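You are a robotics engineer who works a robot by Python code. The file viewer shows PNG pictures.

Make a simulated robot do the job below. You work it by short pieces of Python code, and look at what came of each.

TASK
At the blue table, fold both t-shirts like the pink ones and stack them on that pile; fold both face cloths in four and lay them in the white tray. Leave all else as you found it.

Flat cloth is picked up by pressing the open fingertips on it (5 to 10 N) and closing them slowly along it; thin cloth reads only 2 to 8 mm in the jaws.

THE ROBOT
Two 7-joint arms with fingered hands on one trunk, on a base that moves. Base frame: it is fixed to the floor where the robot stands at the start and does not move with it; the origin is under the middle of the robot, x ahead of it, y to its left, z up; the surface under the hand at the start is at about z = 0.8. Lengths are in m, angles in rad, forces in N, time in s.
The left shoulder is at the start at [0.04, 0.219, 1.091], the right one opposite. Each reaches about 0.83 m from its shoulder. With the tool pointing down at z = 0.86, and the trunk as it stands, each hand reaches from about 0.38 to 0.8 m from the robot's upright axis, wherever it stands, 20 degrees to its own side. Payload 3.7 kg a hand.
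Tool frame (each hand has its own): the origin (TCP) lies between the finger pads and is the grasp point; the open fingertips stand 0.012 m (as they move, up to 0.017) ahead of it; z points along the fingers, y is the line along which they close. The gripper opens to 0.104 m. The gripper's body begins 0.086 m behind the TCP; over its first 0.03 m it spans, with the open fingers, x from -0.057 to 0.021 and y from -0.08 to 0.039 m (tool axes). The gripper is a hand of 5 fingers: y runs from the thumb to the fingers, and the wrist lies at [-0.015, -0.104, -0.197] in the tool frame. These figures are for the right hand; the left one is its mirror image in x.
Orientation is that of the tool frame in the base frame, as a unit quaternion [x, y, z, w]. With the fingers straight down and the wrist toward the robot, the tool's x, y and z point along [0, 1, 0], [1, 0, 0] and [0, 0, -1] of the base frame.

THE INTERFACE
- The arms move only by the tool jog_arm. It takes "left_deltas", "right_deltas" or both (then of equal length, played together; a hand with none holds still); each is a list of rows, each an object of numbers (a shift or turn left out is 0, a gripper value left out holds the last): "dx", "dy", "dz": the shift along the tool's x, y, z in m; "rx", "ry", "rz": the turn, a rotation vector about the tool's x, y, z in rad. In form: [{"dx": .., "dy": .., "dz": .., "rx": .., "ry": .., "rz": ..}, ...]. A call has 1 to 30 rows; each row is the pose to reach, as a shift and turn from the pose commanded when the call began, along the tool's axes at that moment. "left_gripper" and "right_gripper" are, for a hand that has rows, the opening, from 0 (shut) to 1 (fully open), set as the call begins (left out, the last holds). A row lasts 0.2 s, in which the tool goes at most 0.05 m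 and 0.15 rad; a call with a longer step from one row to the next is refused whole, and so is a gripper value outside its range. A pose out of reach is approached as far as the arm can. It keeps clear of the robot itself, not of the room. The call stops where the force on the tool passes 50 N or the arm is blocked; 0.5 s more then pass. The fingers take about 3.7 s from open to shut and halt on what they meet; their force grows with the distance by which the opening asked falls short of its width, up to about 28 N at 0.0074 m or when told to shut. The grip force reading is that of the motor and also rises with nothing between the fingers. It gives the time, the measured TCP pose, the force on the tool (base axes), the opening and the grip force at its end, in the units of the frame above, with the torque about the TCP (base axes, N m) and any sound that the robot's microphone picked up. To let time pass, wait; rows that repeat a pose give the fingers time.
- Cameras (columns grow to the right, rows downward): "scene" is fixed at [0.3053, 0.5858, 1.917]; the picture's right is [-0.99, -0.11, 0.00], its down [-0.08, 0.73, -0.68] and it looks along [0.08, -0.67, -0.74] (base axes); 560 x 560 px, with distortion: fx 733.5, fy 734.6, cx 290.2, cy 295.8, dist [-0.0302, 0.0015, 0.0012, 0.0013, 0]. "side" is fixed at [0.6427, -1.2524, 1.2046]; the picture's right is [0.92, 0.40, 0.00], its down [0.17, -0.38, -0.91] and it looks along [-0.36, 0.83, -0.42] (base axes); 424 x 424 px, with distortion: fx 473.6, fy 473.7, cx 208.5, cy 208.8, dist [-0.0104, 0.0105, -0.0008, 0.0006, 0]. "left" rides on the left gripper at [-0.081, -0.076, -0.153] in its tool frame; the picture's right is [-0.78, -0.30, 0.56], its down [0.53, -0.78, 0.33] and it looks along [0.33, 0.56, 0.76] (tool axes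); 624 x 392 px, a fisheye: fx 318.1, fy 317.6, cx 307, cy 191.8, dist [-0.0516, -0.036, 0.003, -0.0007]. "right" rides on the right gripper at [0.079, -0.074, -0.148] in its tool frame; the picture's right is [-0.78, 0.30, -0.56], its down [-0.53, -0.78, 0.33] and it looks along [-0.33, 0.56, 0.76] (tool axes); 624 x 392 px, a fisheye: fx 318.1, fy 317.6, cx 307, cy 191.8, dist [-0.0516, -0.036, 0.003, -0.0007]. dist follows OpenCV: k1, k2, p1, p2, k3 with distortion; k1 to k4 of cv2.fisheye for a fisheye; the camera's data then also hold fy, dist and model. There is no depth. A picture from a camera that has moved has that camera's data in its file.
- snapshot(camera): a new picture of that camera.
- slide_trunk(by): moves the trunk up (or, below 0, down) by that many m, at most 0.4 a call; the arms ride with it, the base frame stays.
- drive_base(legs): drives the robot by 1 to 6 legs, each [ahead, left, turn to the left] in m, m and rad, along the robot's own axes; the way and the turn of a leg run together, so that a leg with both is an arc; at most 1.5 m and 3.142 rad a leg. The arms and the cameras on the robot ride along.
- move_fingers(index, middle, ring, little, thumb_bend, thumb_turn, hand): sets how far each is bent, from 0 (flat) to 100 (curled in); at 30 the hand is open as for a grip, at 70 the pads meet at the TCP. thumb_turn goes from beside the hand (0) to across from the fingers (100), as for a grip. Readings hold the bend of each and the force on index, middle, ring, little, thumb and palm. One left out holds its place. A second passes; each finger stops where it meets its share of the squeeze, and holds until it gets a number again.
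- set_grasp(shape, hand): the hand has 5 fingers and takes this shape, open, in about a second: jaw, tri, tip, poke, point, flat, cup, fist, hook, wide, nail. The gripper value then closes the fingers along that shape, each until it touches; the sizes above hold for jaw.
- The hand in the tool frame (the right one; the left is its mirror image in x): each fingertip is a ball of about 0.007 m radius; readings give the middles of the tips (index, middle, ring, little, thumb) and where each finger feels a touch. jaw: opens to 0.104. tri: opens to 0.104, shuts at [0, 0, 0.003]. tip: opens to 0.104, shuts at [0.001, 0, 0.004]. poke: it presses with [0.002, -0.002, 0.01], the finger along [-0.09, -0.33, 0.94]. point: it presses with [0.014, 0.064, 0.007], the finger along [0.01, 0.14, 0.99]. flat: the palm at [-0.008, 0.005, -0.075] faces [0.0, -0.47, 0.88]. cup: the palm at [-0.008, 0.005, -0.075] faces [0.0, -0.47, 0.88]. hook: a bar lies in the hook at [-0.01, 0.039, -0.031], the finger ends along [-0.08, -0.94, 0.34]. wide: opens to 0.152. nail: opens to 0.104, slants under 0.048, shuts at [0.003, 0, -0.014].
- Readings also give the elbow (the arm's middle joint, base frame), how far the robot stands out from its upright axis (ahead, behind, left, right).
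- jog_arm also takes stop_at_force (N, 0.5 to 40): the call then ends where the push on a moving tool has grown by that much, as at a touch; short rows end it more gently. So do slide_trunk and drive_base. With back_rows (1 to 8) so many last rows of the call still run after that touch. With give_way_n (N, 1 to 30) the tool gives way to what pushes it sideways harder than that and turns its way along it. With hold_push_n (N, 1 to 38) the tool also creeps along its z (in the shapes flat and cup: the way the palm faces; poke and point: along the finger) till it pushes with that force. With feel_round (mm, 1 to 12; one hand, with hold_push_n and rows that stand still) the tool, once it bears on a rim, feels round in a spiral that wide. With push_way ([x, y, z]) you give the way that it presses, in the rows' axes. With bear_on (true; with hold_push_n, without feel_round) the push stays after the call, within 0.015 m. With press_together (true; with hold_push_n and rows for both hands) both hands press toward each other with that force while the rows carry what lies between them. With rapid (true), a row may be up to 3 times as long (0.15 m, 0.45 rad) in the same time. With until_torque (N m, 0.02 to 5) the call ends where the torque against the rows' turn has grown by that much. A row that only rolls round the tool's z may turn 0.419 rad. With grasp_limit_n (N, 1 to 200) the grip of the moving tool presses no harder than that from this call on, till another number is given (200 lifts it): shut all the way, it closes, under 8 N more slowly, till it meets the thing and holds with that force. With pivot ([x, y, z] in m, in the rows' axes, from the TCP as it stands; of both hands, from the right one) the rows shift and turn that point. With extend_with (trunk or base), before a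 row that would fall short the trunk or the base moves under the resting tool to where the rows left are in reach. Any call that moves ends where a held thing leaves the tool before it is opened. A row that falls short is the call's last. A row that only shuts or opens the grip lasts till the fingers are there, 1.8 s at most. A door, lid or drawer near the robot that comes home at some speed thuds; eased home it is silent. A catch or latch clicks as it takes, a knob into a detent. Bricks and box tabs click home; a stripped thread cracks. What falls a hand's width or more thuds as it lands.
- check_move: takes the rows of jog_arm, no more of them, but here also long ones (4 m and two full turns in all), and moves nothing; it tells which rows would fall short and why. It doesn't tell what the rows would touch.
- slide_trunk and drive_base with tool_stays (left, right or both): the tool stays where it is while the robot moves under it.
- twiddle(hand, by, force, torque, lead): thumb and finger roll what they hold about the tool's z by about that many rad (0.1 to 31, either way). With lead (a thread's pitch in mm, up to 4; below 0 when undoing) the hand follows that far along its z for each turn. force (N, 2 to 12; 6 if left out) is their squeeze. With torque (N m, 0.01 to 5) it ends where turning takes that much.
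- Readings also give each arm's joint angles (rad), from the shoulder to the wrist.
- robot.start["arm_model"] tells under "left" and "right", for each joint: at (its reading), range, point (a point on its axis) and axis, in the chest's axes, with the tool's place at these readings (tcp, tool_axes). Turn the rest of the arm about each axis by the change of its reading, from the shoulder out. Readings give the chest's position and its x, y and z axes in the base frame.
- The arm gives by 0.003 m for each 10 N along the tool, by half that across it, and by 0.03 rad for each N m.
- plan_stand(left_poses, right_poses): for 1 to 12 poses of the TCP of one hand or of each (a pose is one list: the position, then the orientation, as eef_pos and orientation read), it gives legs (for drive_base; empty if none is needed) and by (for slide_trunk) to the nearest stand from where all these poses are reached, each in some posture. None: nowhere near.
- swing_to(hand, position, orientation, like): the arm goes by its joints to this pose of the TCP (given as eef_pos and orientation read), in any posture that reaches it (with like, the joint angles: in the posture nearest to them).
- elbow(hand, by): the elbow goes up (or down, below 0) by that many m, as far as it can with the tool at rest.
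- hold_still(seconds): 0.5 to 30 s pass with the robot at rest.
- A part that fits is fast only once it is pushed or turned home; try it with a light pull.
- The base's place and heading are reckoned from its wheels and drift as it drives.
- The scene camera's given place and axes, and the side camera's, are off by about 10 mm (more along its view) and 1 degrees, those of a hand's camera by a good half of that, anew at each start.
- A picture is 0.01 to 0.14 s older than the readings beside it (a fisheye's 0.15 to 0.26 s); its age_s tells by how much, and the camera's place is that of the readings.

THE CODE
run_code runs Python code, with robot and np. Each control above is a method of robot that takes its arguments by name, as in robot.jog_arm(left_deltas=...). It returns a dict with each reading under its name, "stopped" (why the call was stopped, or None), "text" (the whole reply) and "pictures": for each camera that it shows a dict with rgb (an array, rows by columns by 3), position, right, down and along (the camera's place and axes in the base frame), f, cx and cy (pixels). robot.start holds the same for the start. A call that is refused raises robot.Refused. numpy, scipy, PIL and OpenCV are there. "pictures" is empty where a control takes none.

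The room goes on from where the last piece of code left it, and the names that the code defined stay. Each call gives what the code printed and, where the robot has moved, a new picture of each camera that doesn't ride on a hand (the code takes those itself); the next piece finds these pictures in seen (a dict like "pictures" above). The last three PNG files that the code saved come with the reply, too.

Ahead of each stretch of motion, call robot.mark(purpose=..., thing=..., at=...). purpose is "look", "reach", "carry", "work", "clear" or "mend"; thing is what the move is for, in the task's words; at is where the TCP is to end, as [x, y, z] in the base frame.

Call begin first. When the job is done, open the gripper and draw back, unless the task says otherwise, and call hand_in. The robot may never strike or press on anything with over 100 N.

Request:
begin()

```text
The code runs in /workdir/runs/start0.
time_s: 0.0
left_eef_pos: [0.5315, -0.0015, 1.0137]
left_orientation: [0.705, 0.71, 0.001, 0.0]
left_ft_force: [0.0, 0.0, 0.0]
left_moment: [0.0, 0.0, 0.0]
left_grip_width: 0.1037
left_grip_force: 0.1
left_shape: jaw
left_bend: [30.0, 30.0, 30.0, 30.0, 30.0, 97.0]
left_finger forces: [0.1, 0.0, 0.0, 0.1, 0.0, 0.1]
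left_fingertips: [[-0.0053, 0.0575, 0.003], [0.011, 0.0589, 0.0038], [0.0281, 0.0597, 0.0006], [0.0438, 0.0565, -0.0192], [0.0006, -0.0596, 0.0024]]
left_joint angles: [1.726, 0.281, -1.379, 1.604, -2.044, 1.63, -1.871]
left_elbow: [0.3461, 0.288, 1.1421]
right_eef_pos: [0.2908, -0.3993, 0.9174]
right_orientation: [0.709, 0.705, -0.001, 0.002]
right_ft_force: [0.0, 0.0, 0.0]
right_moment: [0.0, 0.0, 0.0]
right_grip_width: 0.1037
right_grip_force: 0.0
right_shape: jaw
right_bend: [30.0, 30.0, 30.0, 30.0, 30.0, 97.0]
right_finger forces: [0.1, 0.0, 0.1, 0.0, 0.1, 0.0]
right_fingertips: [[0.0055, 0.0583, 0.0024], [-0.0114, 0.0583, 0.0042], [-0.028, 0.0593, -0.0001], [-0.0438, 0.0568, -0.0195], [-0.0004, -0.0586, 0.0021]]
right_joint angles: [0.227, 2.541, -0.838, 2.463, 0.787, -0.065, 1.368]
right_elbow: [-0.0039, -0.4109, 1.3401]
trunk travel left (down, up): [-0.328, 0.144]
robot x, y, heading: [0.0013, -0.0019, -0.0]
stands out: [0.61, 0.39, 0.35, 0.49]
chest position: [0.001, -0.0015, 1.09]
chest axes: [[1.0, 0.0, -0.0009], [0.0, 1.0, 0.0015], [0.0009, -0.0015, 1.0]]
at 0 s; pictures: scene, side
```

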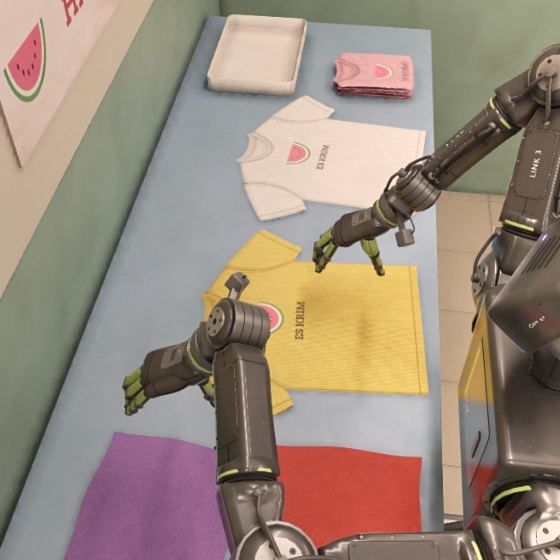

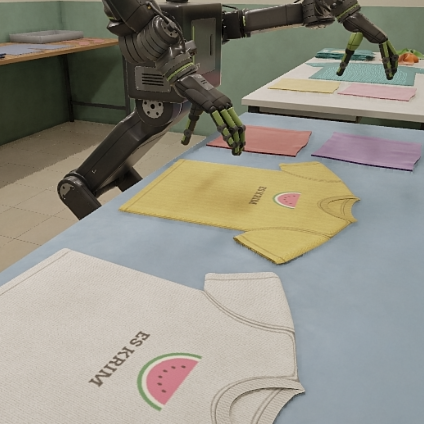

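```python
import numpy as np, cv2, os, json
from PIL import Image
print(os.getcwd())
print(robot.start.keys())
print(robot.start['text'] if 'text' in robot.start else '')
print(robot.start['arm_model'])
P={}
for c in ['scene','side','left','right']:
    r=robot.snapshot(camera=c)
    P[c]=r['pictures'][c]
    print(c,{k:v for k,v in P[c].items() if k!='rgb'})
Image.fromarray(P['scene']['rgb']).resize((1400,1400),Image.LANCZOS).save('scene0.png')
Image.fromarray(P['left']['rgb']).resize((1248,784),Image.LANCZOS).save('left0.png')
Image.fromarray(P['right']['rgb']).resize((1248,784),Image.LANCZOS).save('right0.png')
```

```text
/workdir/runs/start0
dict_keys(['stopped', 'text', 'time_s', 'left_eef_pos', 'left_orientation', 'left_ft_force', 'left_moment', 'left_grip_width', 'left_grip_force', 'left_shape', 'left_bend', 'left_finger forces', 'left_fingertips', 'left_joint angles', 'left_elbow', 'right_eef_pos', 'right_orientation', 'right_ft_force', 'right_moment', 'right_grip_width', 'right_grip_force', 'right_shape', 'right_bend', 'right_finger forces', 'right_fingertips', 'right_joint angles', 'right_elbow', 'trunk travel left (down, up)', 'robot x, y, heading', 'stands out', 'chest position', 'chest axes', 'pictures', 'arm_model'])
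time_s: 0.0
left_eef_pos: [0.5315, -0.0015, 1.0137]
left_orientation: [0.705, 0.71, 0.001, 0.0]
left_ft_force: [0.0, 0.0, 0.0]
left_moment: [0.0, 0.0, 0.0]
left_grip_width: 0.1037
left_grip_force: 0.1
left_shape: jaw
left_bend: [30.0, 30.0, 30.0, 30.0, 30.0, 97.0]
left_finger forces: [0.1, 0.0, 0.0, 0.1, 0.0, 0.1]
left_fingertips: [[-0.0053, 0.0575, 0.003], [0.011, 0.0589, 0.0038], [0.0281, 0.0597, 0.0006], [0.0438, 0.0565, -0.0192], [0.0006, -0.0596, 0.0024]]
left_joint angles: [1.726, 0.281, -1.379, 1.604, -2.044, 1.63, -1.871]
left_elbow: [0.3461, 0.288, 1.1421]
right_eef_pos: [0.2908, -0.3993, 0.9174]
right_orientation: [0.709, 0.705, -0.001, 0.002]
right_ft_force: [0.0, 0.0, 0.0]
right_moment: [0.0, 0.0, 0.0]
right_grip_width: 0.1037
right_grip_force: 0.0
right_shape: jaw
right_bend: [30.0, 30.0, 30.0, 30.0, 30.0, 97.0]
right_finger forces: [0.1, 0.0, 0.1, 0.0, 0.1, 0.0]
right_fingertips: [[0.0055, 0.0583, 0.0024], [-0.0114, 0.0583, 0.0042], [-0.028, 0.0593, -0.0001], [-0.0438, 0.0568, -0.0195], [-0.0004, -0.0586, 0.0021]]
right_joint angles: [0.227, 2.541, -0.838, 2.463, 0.787, -0.065, 1.368]
right_elbow: [-0.0039, -0.4109, 1.3401]
trunk travel left (down, up): [-0.328, 0.144]
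robot x, y, heading: [0.0013, -0.0019, -0.0]
stands out: [0.61, 0.39, 0.35, 0.49]
chest position: [0.001, -0.0015, 1.09]
chest axes: [[1.0, 0.0, -0.0009], [0.0, 1.0, 0.0015], [0.0009, -0.0015, 1.0]]
{'left': {'at': [1.72596, 0.2803, -1.37811, 1.60431, -2.04343, 1.63031, -1.87117], 'range': [[-1.15192, 2.96706], [-0.40143, 2.56563], [-2.56563, 2.56563], [0.03491, 2.51327], [-2.86234, 2.86234], [-2.00713, 2.00713], [-3.00197, 3.00197]], 'point': [[0.0391, 0.1522, 0.0004], [0.0391, 0.2207, 0.0003], [0.1294, 0.2471, 0.0145], [0.3449, 0.2897, 0.0522], [0.3834, 0.2054, 0.0767], [0.4245, 0.0159, 0.122], [0.4578, 0.0161, 0.0782]], 'axis': [[0.0, -1.0, 0.0015], [-0.1554, 0.0014, 0.9878], [-0.9493, -0.2768, -0.149], [0.2049, -0.1855, -0.9611], [-0.2064, 0.9516, -0.2277], [0.7586, 0.3026, 0.577], [-0.6046, -0.0031, 0.7965]], 'slides': [False, False, False, False, False, False, False], 'tcp': [0.5298, 0.0014, -0.0749], 'tool_axes': [[-0.0075, 1.0, -0.0019], [1.0, 0.0075, 0.0035], [0.0035, -0.0018, -1.0]]}, 'right': {'at': [0.22759, 2.54033, -0.83741, 2.46266, 0.78784, -0.06458, 1.36921], 'range': [[-1.15192, 2.96706], [-0.40143, 2.56563], [-2.56563, 2.56563], [0.03491, 2.51327], [-2.86234, 2.86234], [-2.00713, 2.00713], [-3.00197, 3.00197]], 'point': [[0.0391, -0.149, 0.0008], [0.0391, -0.2176, 0.0009], [0.0213, -0.2713, 0.0775], [-0.0052, -0.4089, 0.2508], [0.0616, -0.4204, 0.1832], [0.184, -0.4096, 0.0265], [0.2172, -0.4101, -0.0173]], 'axis': [[0.0, -1.0, 0.0015], [-0.974, -0.0003, -0.2264], [-0.1867, -0.5645, 0.8041], [0.6379, 0.5527, 0.5362], [0.6144, 0.0544, -0.7871], [0.779, -0.1995, 0.5944], [0.6051, -0.0088, -0.7961]], 'slides': [False, False, False, False, False, False, False], 'tcp': [0.2893, -0.3966, -0.1704], 'tool_axes': [[0.0048, 1.0, -0.0075], [1.0, -0.0047, 0.0042],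 [0.0042, -0.0075, -1.0]]}}
scene {'position': array([0.3053, 0.5858, 1.917 ]), 'right': array([-0.9936, -0.1131,  0.    ]), 'down': array([-0.0833,  0.7314, -0.6768]), 'along': array([ 0.0766, -0.6725, -0.7361]), 'f': 733.5, 'cx': 290.2, 'cy': 295.8, 'fy': 734.6, 'dist': array([-0.0302,  0.0015,  0.0012,  0.0013,  0.    ]), 'model': 'radial', 'age_s': 0.078}
side {'position': array([ 0.6427, -1.2524,  1.2046]), 'right': array([0.918 , 0.3967, 0.    ]), 'down': array([ 0.166 , -0.3841, -0.9082]), 'along': array([-0.3603,  0.8337, -0.4185]), 'f': 473.6, 'cx': 208.5, 'cy': 208.8, 'fy': 473.7, 'dist': array([-0.0104,  0.0105, -0.0008,  0.0006,  0.    ]), 'model': 'radial', 'age_s': 0.101}
left {'position': array([ 0.4558, -0.0822,  1.1656]), 'right': array([-0.2898, -0.7779, -0.5575]), 'down': array([-0.7796,  0.5297, -0.334 ]), 'along': array([ 0.5551,  0.3379, -0.7601]), 'f': 318.1, 'cx': 307.0, 'cy': 191.8, 'fy': 317.6, 'dist': array([-0.0516, -0.036 ,  0.003 , -0.0007]), 'model': 'fisheye', 'age_s': 0.182}
right {'position': array([ 0.2182, -0.3189,  1.0641]), 'right': array([ 0.2902, -0.7745,  0.562 ]), 'down': array([-0.7788, -0.5324, -0.3316]), 'along': array([ 0.5561, -0.3414, -0.7578]), 'f': 318.1, 'cx': 307.0, 'cy': 191.8, 'fy': 317.6, 'dist': array([-0.0516, -0.036 ,  0.003 , -0.0007]), 'model': 'fisheye', 'age_s': 0.188}
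at 0 s; pictures: scene0.png, left0.png, right0.png
```

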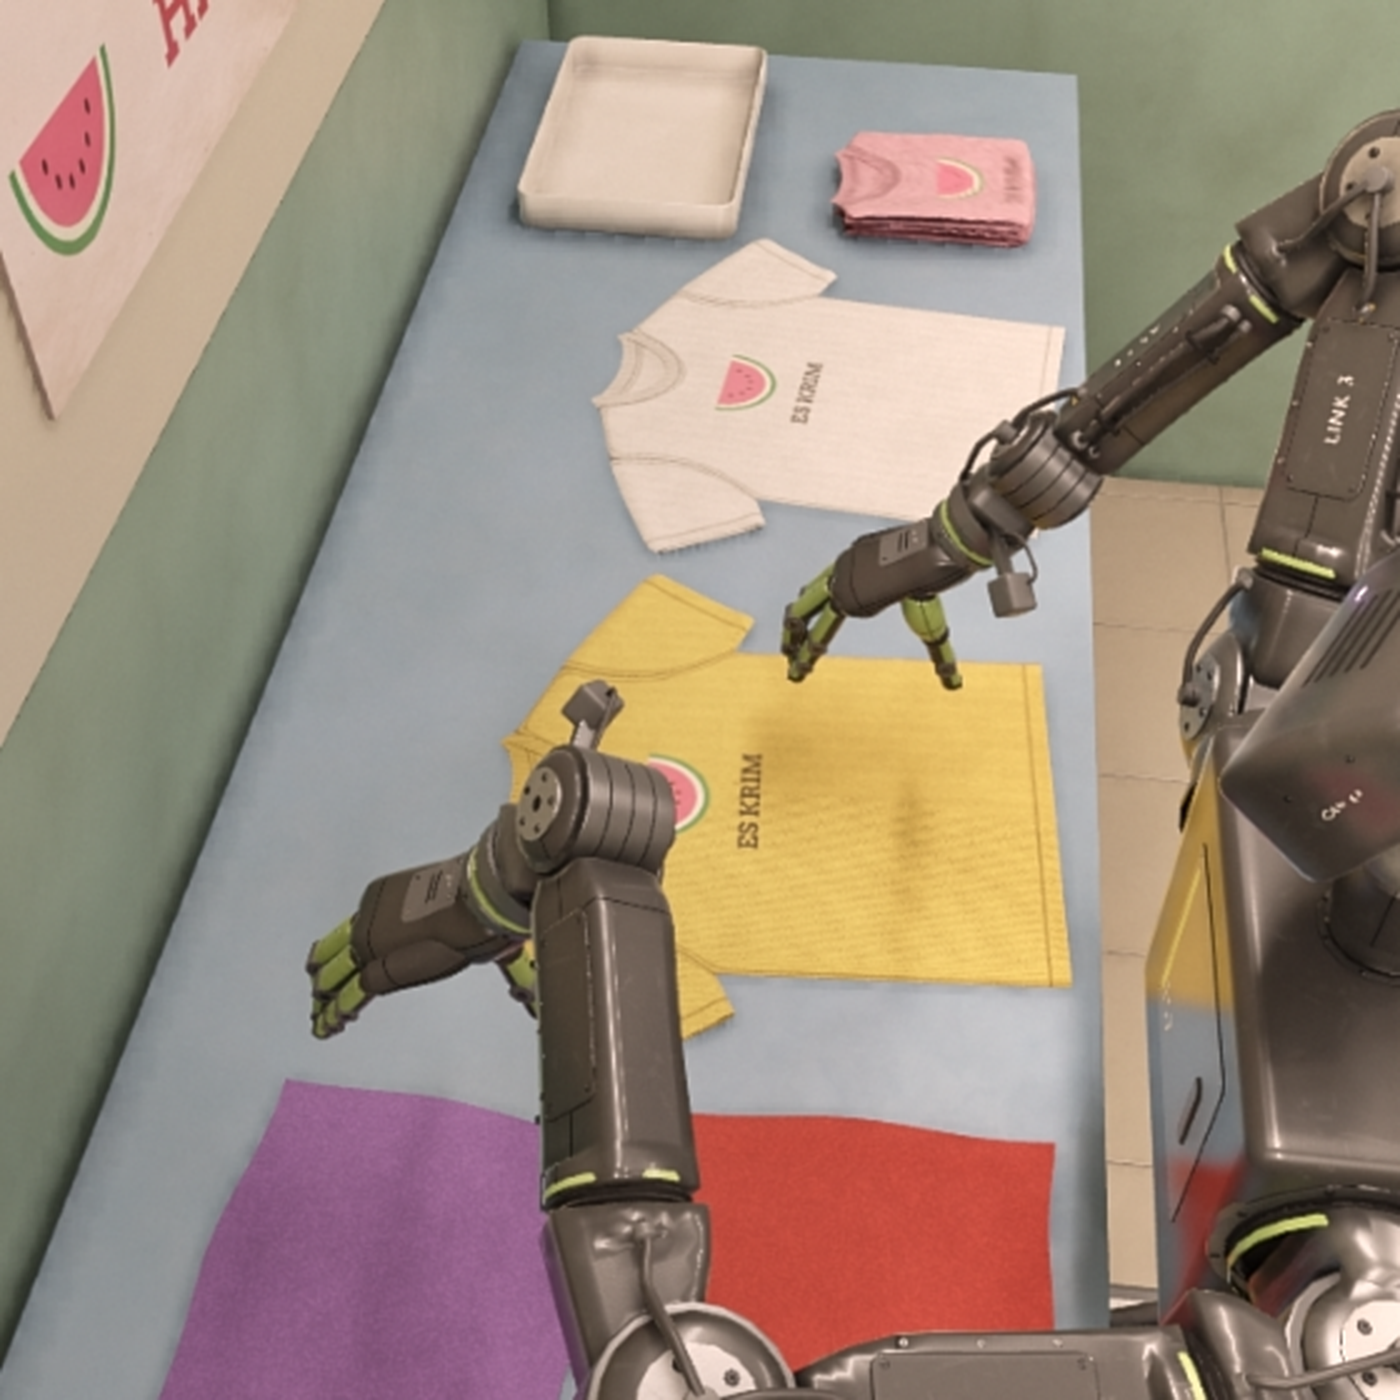

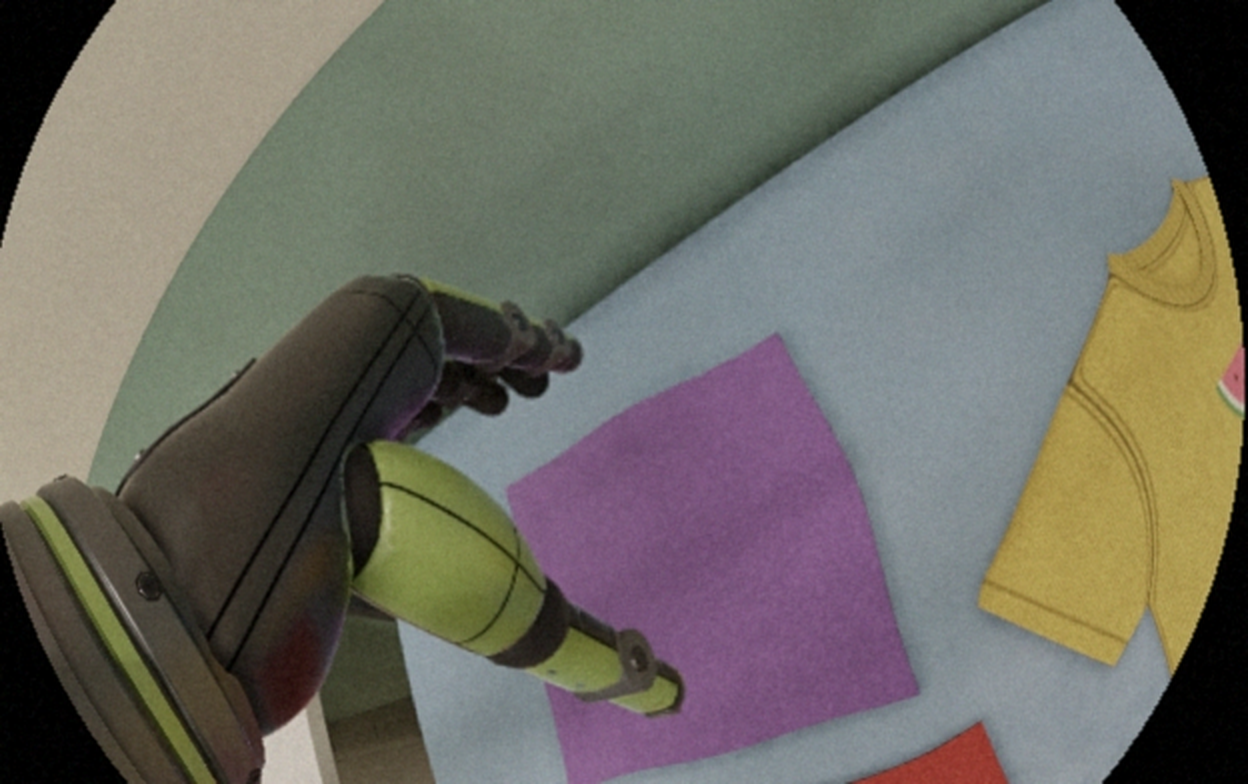

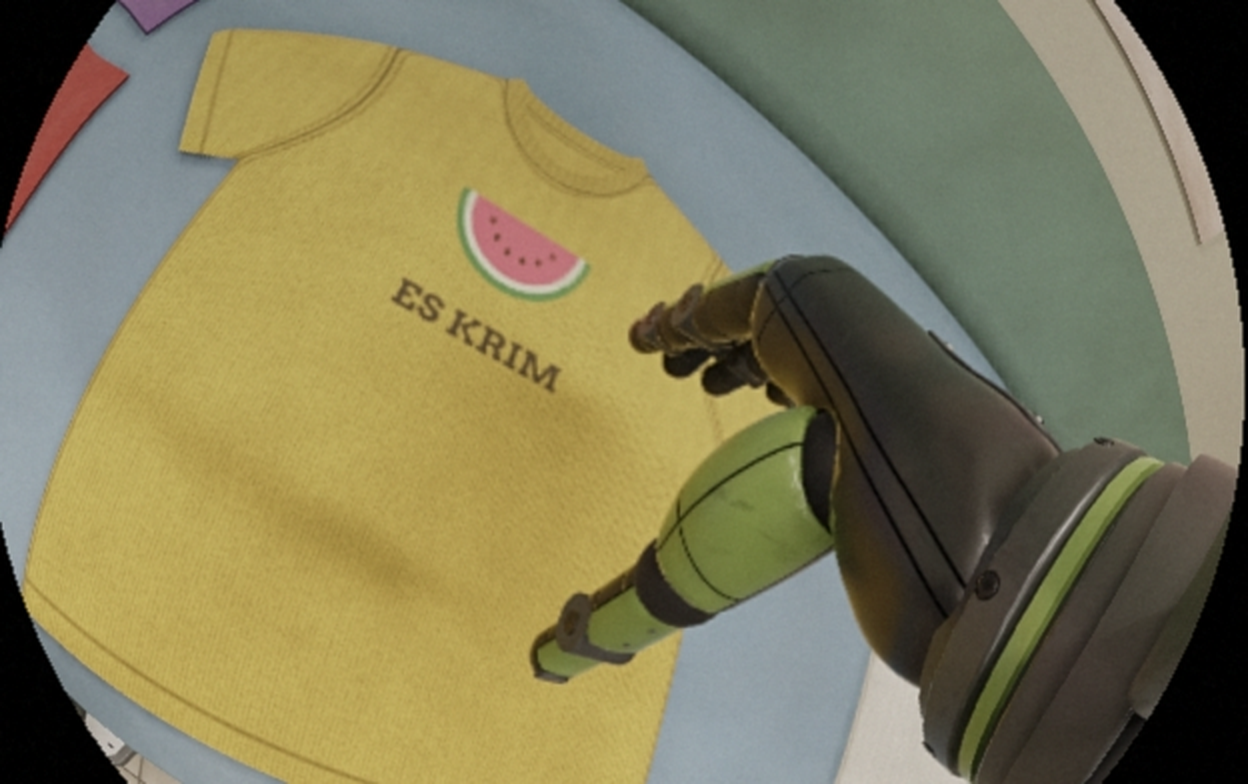

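```python
lib = r'''
import numpy as np, cv2
from PIL import Image, ImageDraw
from scipy.spatial.transform import Rotation as Rot
def camR(p): return np.array([p['right'],p['down'],p['along']],float)
def proj(p,X):
    X=np.asarray(X,float); sh=X.shape[:-1]; X=X.reshape(-1,3)
    c=(X-np.asarray(p['position']))@camR(p).T
    d=np.asarray(p['dist'])
    if p['model']=='fisheye':
        r=np.hypot(c[:,0],c[:,1]); th=np.arctan2(r,c[:,2])
        td=th*(1+d[0]*th**2+d[1]*th**4+d[2]*th**6+d[3]*th**8)
        s=td/np.maximum(r,1e-9)
        u=p['f']*c[:,0]*s+p['cx']; v=p['fy']*c[:,1]*s+p['cy']
        bad=th>1.35
    else:
        z=np.maximum(c[:,2],1e-6); x=c[:,0]/z; y=c[:,1]/z; r2=x*x+y*y
        k=1+d[0]*r2+d[1]*r2**2+d[4]*r2**3
        xd=x*k+2*d[2]*x*y+d[3]*(r2+2*x*x); yd=y*k+d[2]*(r2+2*y*y)+2*d[3]*x*y
        u=p['f']*xd+p['cx']; v=p['fy']*yd+p['cy']
        bad=(c[:,2]<0.01)|(r2>1.5)
    u=np.where(bad,-1e4,u); v=np.where(bad,-1e4,v)
    return np.stack([u,v],-1).reshape(sh+(2,))
def ray(p,uv):
    uv=np.asarray(uv,float).reshape(-1,2)
    K=np.array([[p['f'],0,p['cx']],[0,p['fy'],p['cy']],[0,0,1]])
    d=np.asarray(p['dist'],float)
    if p['model']=='fisheye':
        x=(uv[:,0]-p['cx'])/p['f']; y=(uv[:,1]-p['cy'])/p['fy']; td=np.hypot(x,y); th=td.copy()
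        for i in range(30):
            th=td/(1+d[0]*th**2+d[1]*th**4+d[2]*th**6+d[3]*th**8)
        s=np.sin(th)/np.maximum(td,1e-9)
        c=np.stack([x*s,y*s,np.cos(th)],-1)
    else:
        n=cv2.undistortPoints(uv.reshape(-1,1,2),K,d).reshape(-1,2)
        c=np.c_[n,np.ones(len(n))]; c/=np.linalg.norm(c,axis=1)[:,None]
    return c@camR(p)
def back(p,uv,z):
    D=ray(p,uv); o=np.asarray(p['position']); t=(z-o[2])/D[:,2]
    return o+D*t[:,None]
def tri(obs):
    A=np.zeros((3,3)); b=np.zeros(3)
    for p,uv in obs:
        d=ray(p,uv)[0]; M=np.eye(3)-np.outer(d,d); A+=M; b+=M@np.asarray(p['position'])
    X=np.linalg.solve(A,b)
    return X,[float(np.linalg.norm(proj(p,X)-np.asarray(uv))) for p,uv in obs]
def ortho(p,xr,yr,z,res=0.001,grid=0.05,name=None,marks=None):
    # picture: up = +x, left = +y
    xs=np.arange(xr[1],xr[0],-res); ys=np.arange(yr[1],yr[0],-res)
    Y,X=np.meshgrid(ys,xs); uv=proj(p,np.stack([X,Y,np.full_like(X,z)],-1)).astype(np.float32)
    im=cv2.remap(np.ascontiguousarray(p['rgb']),uv[...,0],uv[...,1],cv2.INTER_CUBIC)
    if grid:
        ov=im.copy()
        gx=np.arange(np.ceil(xr[0]/grid)*grid,xr[1],grid); gy=np.arange(np.ceil(yr[0]/grid)*grid,yr[1],grid)
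        for x in gx:
            r=int(round((xr[1]-x)/res)); cv2.line(ov,(0,r),(im.shape[1],r),(0,0,0),1)
        for y in gy:
            c=int(round((yr[1]-y)/res)); cv2.line(ov,(c,0),(c,im.shape[0]),(0,0,0),1)
        im=cv2.addWeighted(ov,0.22,im,0.78,0)
        for x in gx:
            r=int(round((xr[1]-x)/res)); cv2.putText(im,'%.2f'%x,(2,r-2),cv2.FONT_HERSHEY_SIMPLEX,0.42,(0,0,255),1,cv2.LINE_AA)
        for y in gy:
            c=int(round((yr[1]-y)/res)); cv2.putText(im,'%.2f'%y,(c-18,12),cv2.FONT_HERSHEY_SIMPLEX,0.4,(255,0,0),1,cv2.LINE_AA)
    if marks is not None:
        for m in marks:
            cv2.circle(im,(int(round((yr[1]-m[1])/res)),int(round((xr[1]-m[0])/res))),4,(0,255,0),1)
    if name: Image.fromarray(im).save(name)
    return im
def crop(p,box,s,name=None):
    im=Image.fromarray(p['rgb']).crop(box); im=im.resize((int(im.width*s),int(im.height*s)),Image.BICUBIC)
    if name: im.save(name)
    return np.array(im)
'''
open('/workdir/lib.py','w').write(lib); exec(lib)
np.set_printoptions(precision=4,suppress=True,linewidth=160)
ortho(P['scene'],(0.0,0.85),(-1.6,0.4),0.8,res=0.00125,grid=0.1,name='o1.png')
crop(P['scene'],(320,40,430,110),12,'pile.png')
crop(P['side'],(0,0,424,424),3,'side0.png');
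```

```text
at 0 s; pictures: o1.png, pile.png, side0.png
```

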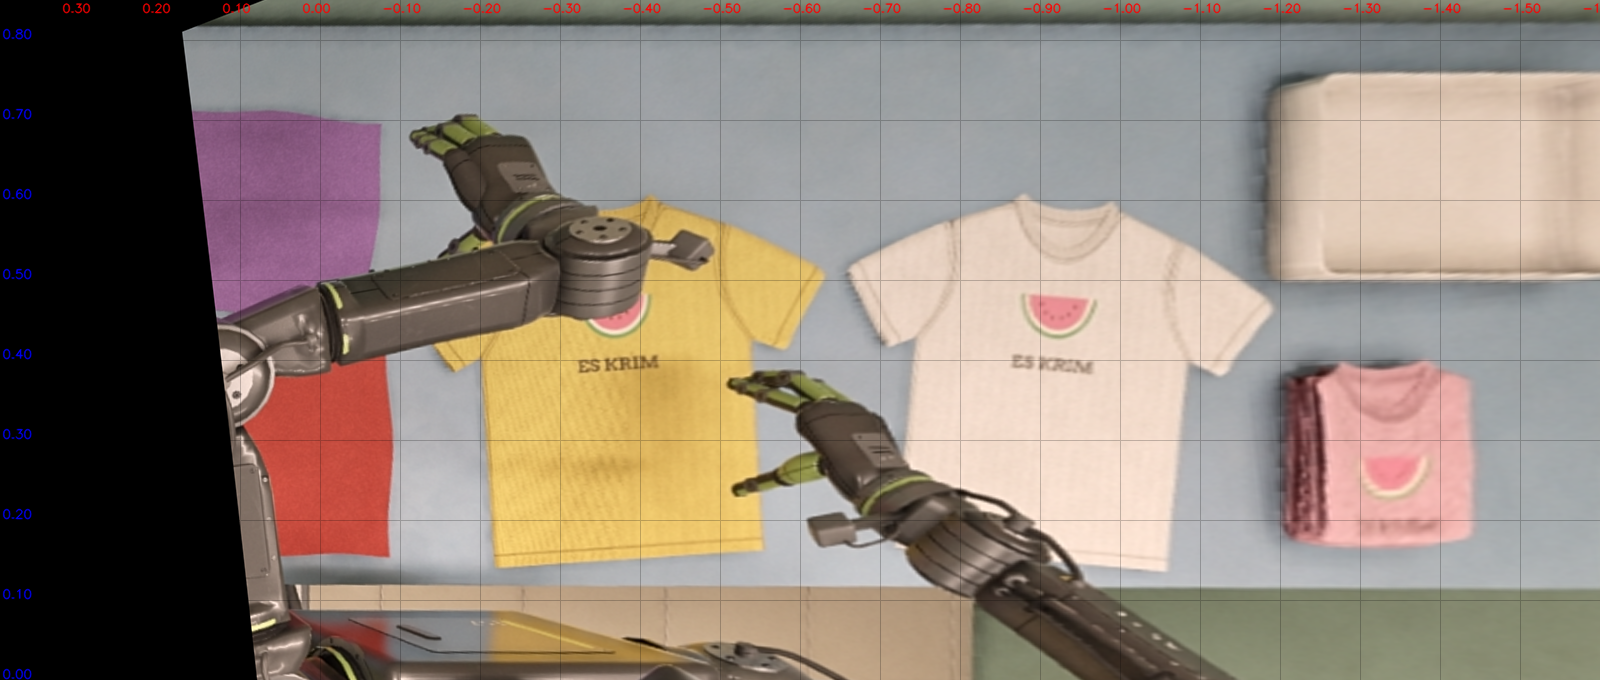

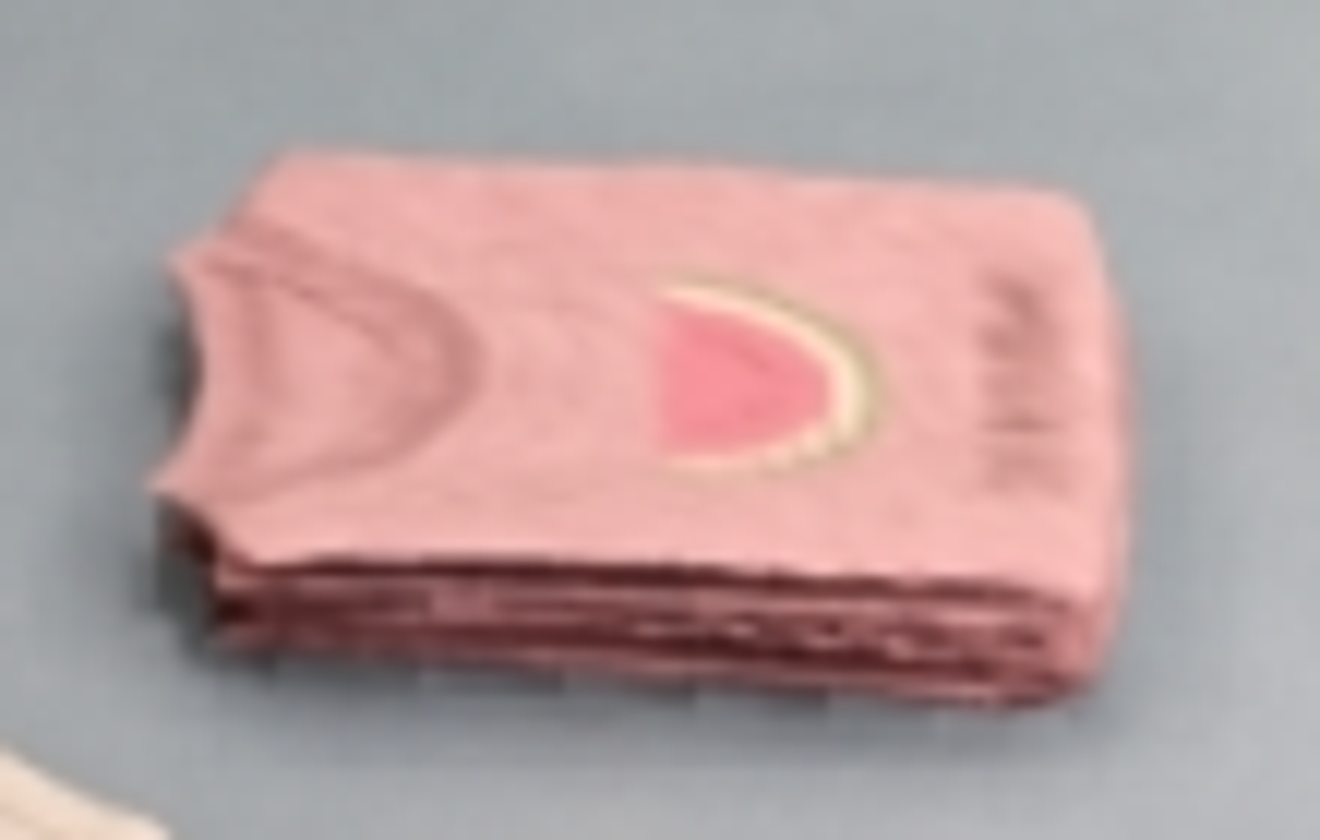

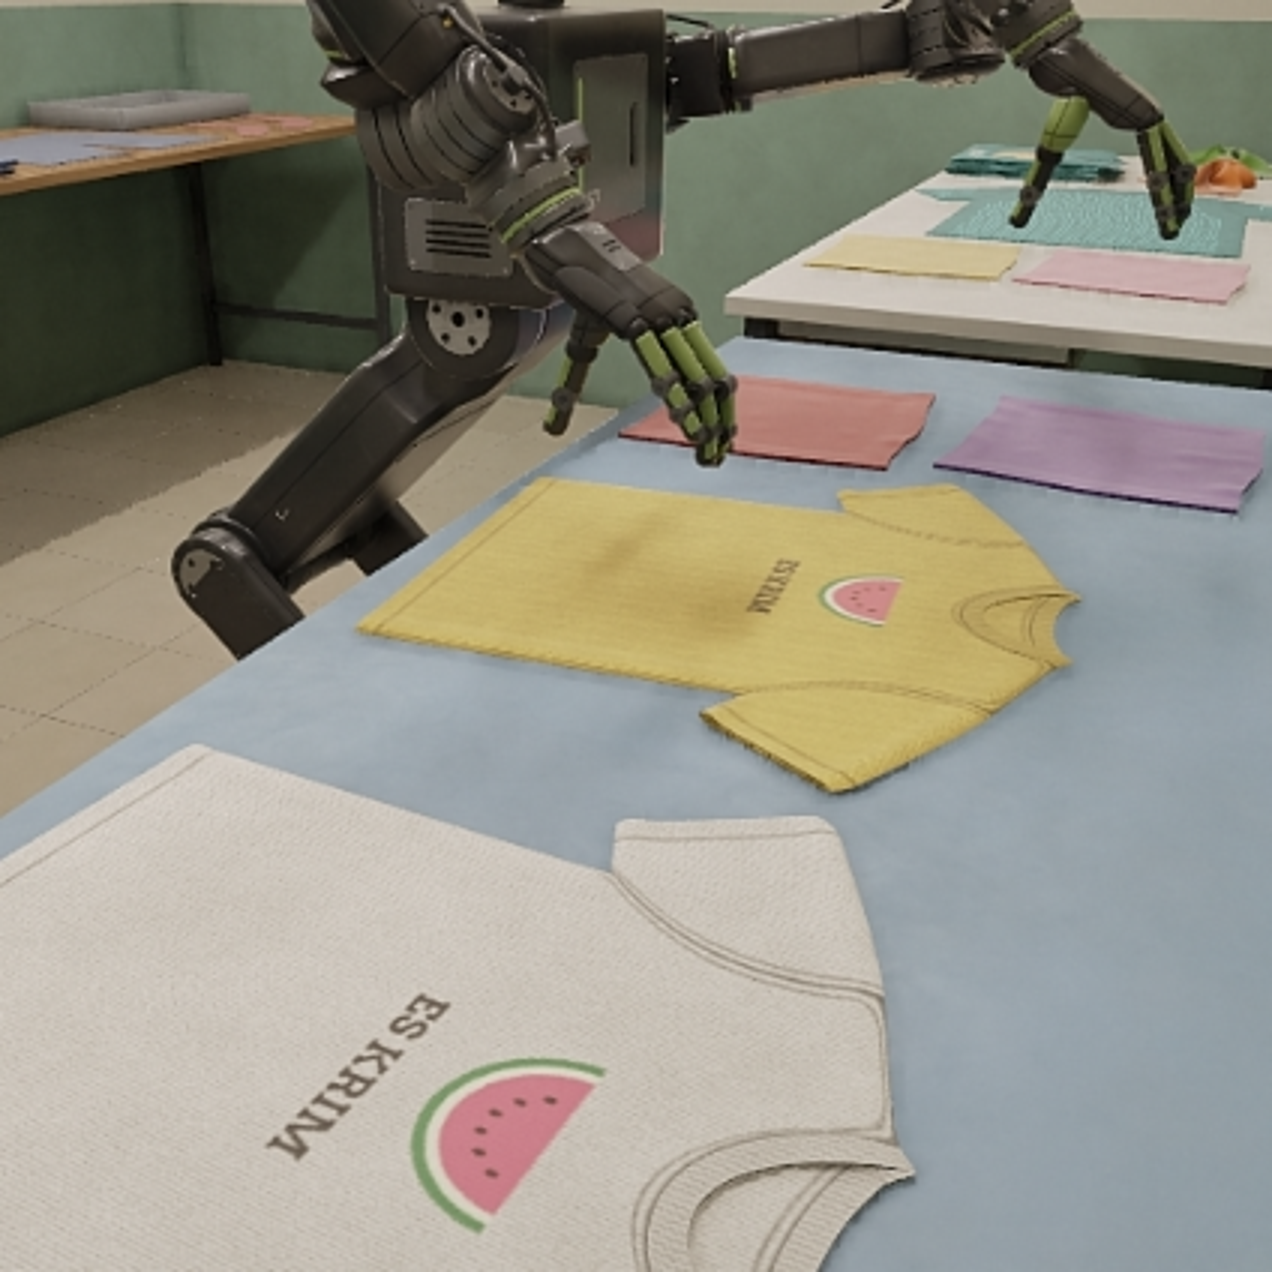

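```python
import time
ims=[ortho(P[c],(0.05,0.85),(-1.2,0.4),0.8,res=0.00125,grid=0.1) for c in ['side','left','right']]
for i,im in enumerate(ims): Image.fromarray(im).save('o%d.png'%i)
print([m for m in dir(robot) if not m.startswith('_')])
print(os.cpu_count())
```

```text
['Refused', 'start']
2
at 0 s; pictures: o0.png, o1.png, o2.png
```

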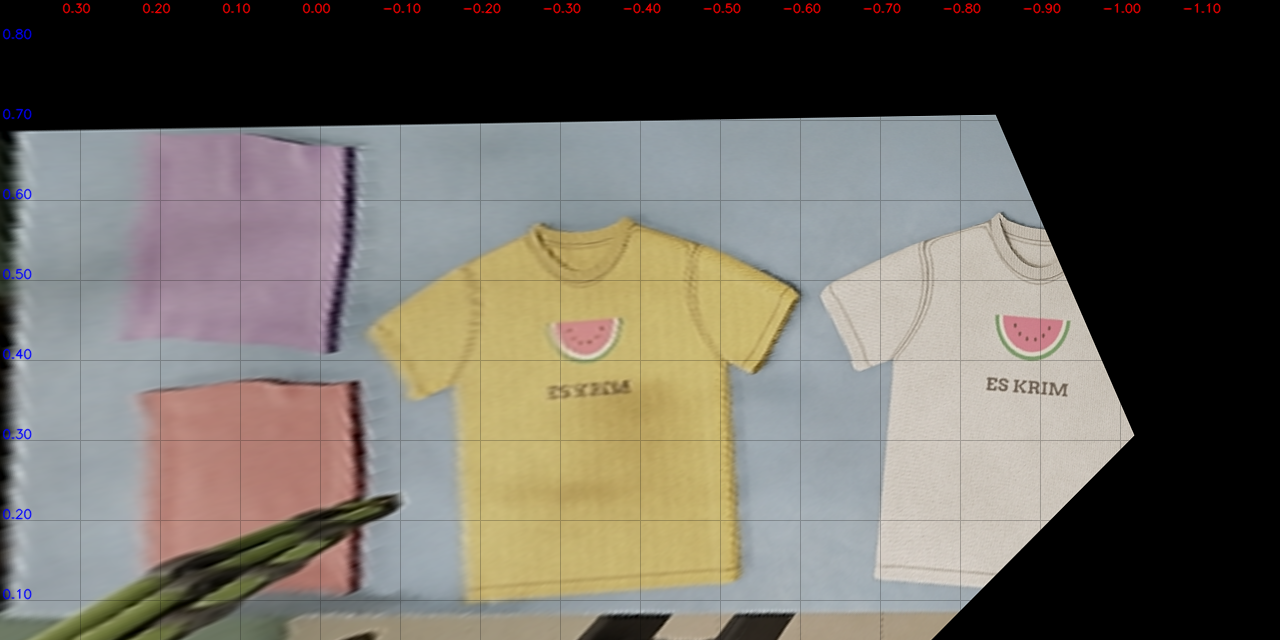

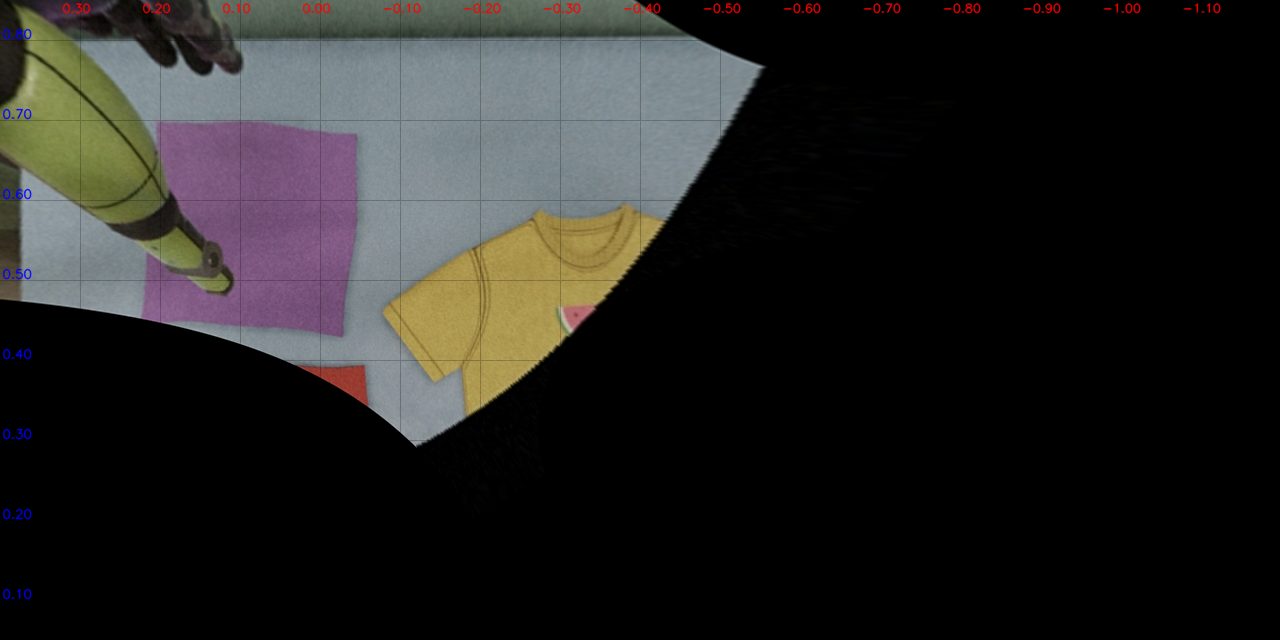

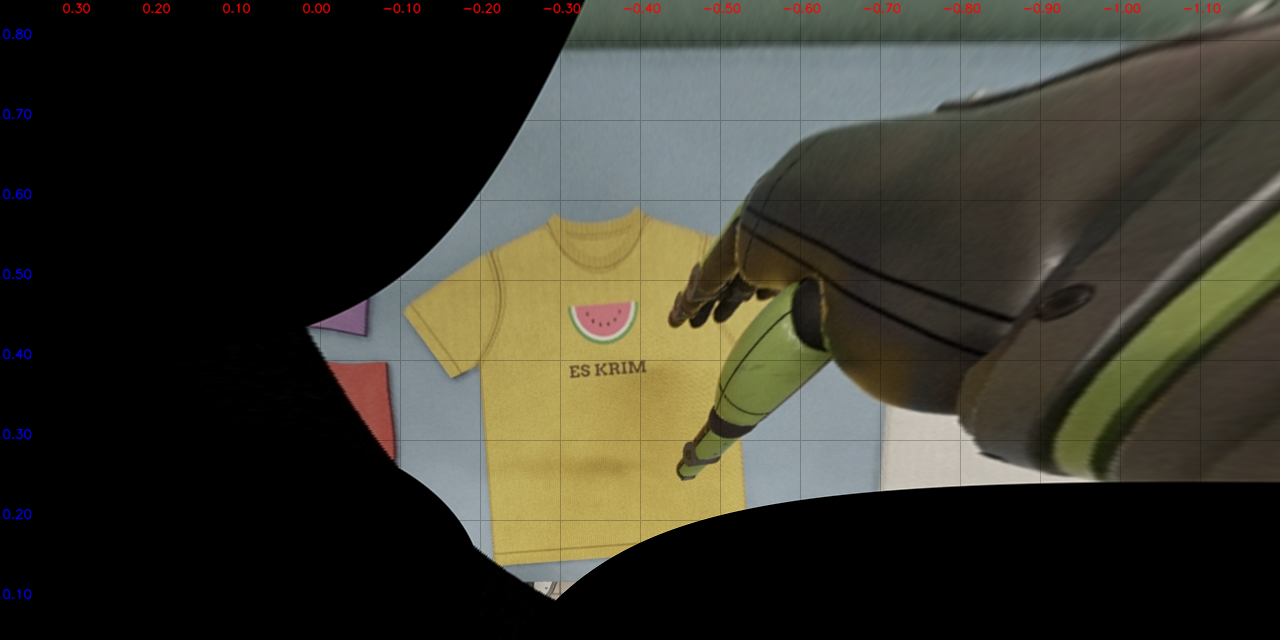

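```python
from scipy.optimize import least_squares
S0=robot.start
def tips(r,h):
    R=Rot.from_quat(r[h+'_orientation']).as_matrix()
    return np.asarray(r[h+'_eef_pos'])+np.asarray(r[h+'_fingertips'])@R.T
def overlay(p,pts,box,s):
    im=crop(p,box,s).copy()
    for q in proj(p,pts):
        cv2.circle(im,(int((q[0]+0.5-box[0])*s),int((q[1]+0.5-box[1])*s)),4,(255,0,0),-1)
    for u in range((box[0]//10+1)*10,box[2],10):
        x=int((u+0.5-box[0])*s); cv2.line(im,(x,0),(x,8),(0,0,255),1); cv2.putText(im,str(u),(x-12,20),0,0.4,(0,0,255),1)
    for v in range((box[1]//10+1)*10,box[3],10):
        y=int((v+0.5-box[1])*s); cv2.line(im,(0,y),(8,y),(0,0,255),1); cv2.putText(im,str(v),(10,y+4),0,0.4,(0,0,255),1)
    return im
T=np.r_[tips(S0,'left'),tips(S0,'right')]
a=overlay(P['scene'],T,(300,225,400,295),7); b=overlay(P['scene'],T,(115,360,215,430),7)
c=overlay(P['side'],T,(165,100,265,170),7); d=overlay(P['side'],T,(315,20,415,90),7)
Image.fromarray(np.vstack([np.hstack([a,b]),np.hstack([c,d])])).save('t1.png')
a=overlay(P['left'],T[:5],(200,130,370,380),4); b=overlay(P['right'],T[5:],(245,130,415,380),4)
Image.fromarray(np.hstack([a,b])).save('t2.png')
print(proj(P['scene'],T)); print(proj(P['side'],T)); print(proj(P['left'],T[:5])); print(proj(P['right'],T[5:]))
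```

```text
[[145.505  401.4503]
 [142.0261 410.8546]
 [138.3353 419.4167]
 [135.7258 421.2373]
 [222.6097 411.7899]
 [325.4531 273.6244]
 [326.1781 268.0059]
 [326.4813 260.3234]
 [328.8466 247.5587]
 [387.0139 276.6104]]
[[393.4009  79.3241]
 [394.3823  78.6396]
 [395.3675  76.2417]
 [395.6848  66.9909]
 [344.0958  75.6554]
 [244.1753 150.7716]
 [241.2243 154.0427]
 [238.8123 154.4077]
 [234.9229 146.7621]
 [189.9312 144.5316]]
[[290.5345 174.2889]
 [273.2243 186.0019]
 [252.88   196.4127]
 [219.2978 202.6569]
 [341.5042 344.3545]]
[[325.7696 173.0871]
 [342.6509 187.6852]
 [364.0109 197.2353]
 [398.3727 203.154 ]
 [273.7173 348.1793]]
at 0 s; pictures: t1.png, t2.png
```

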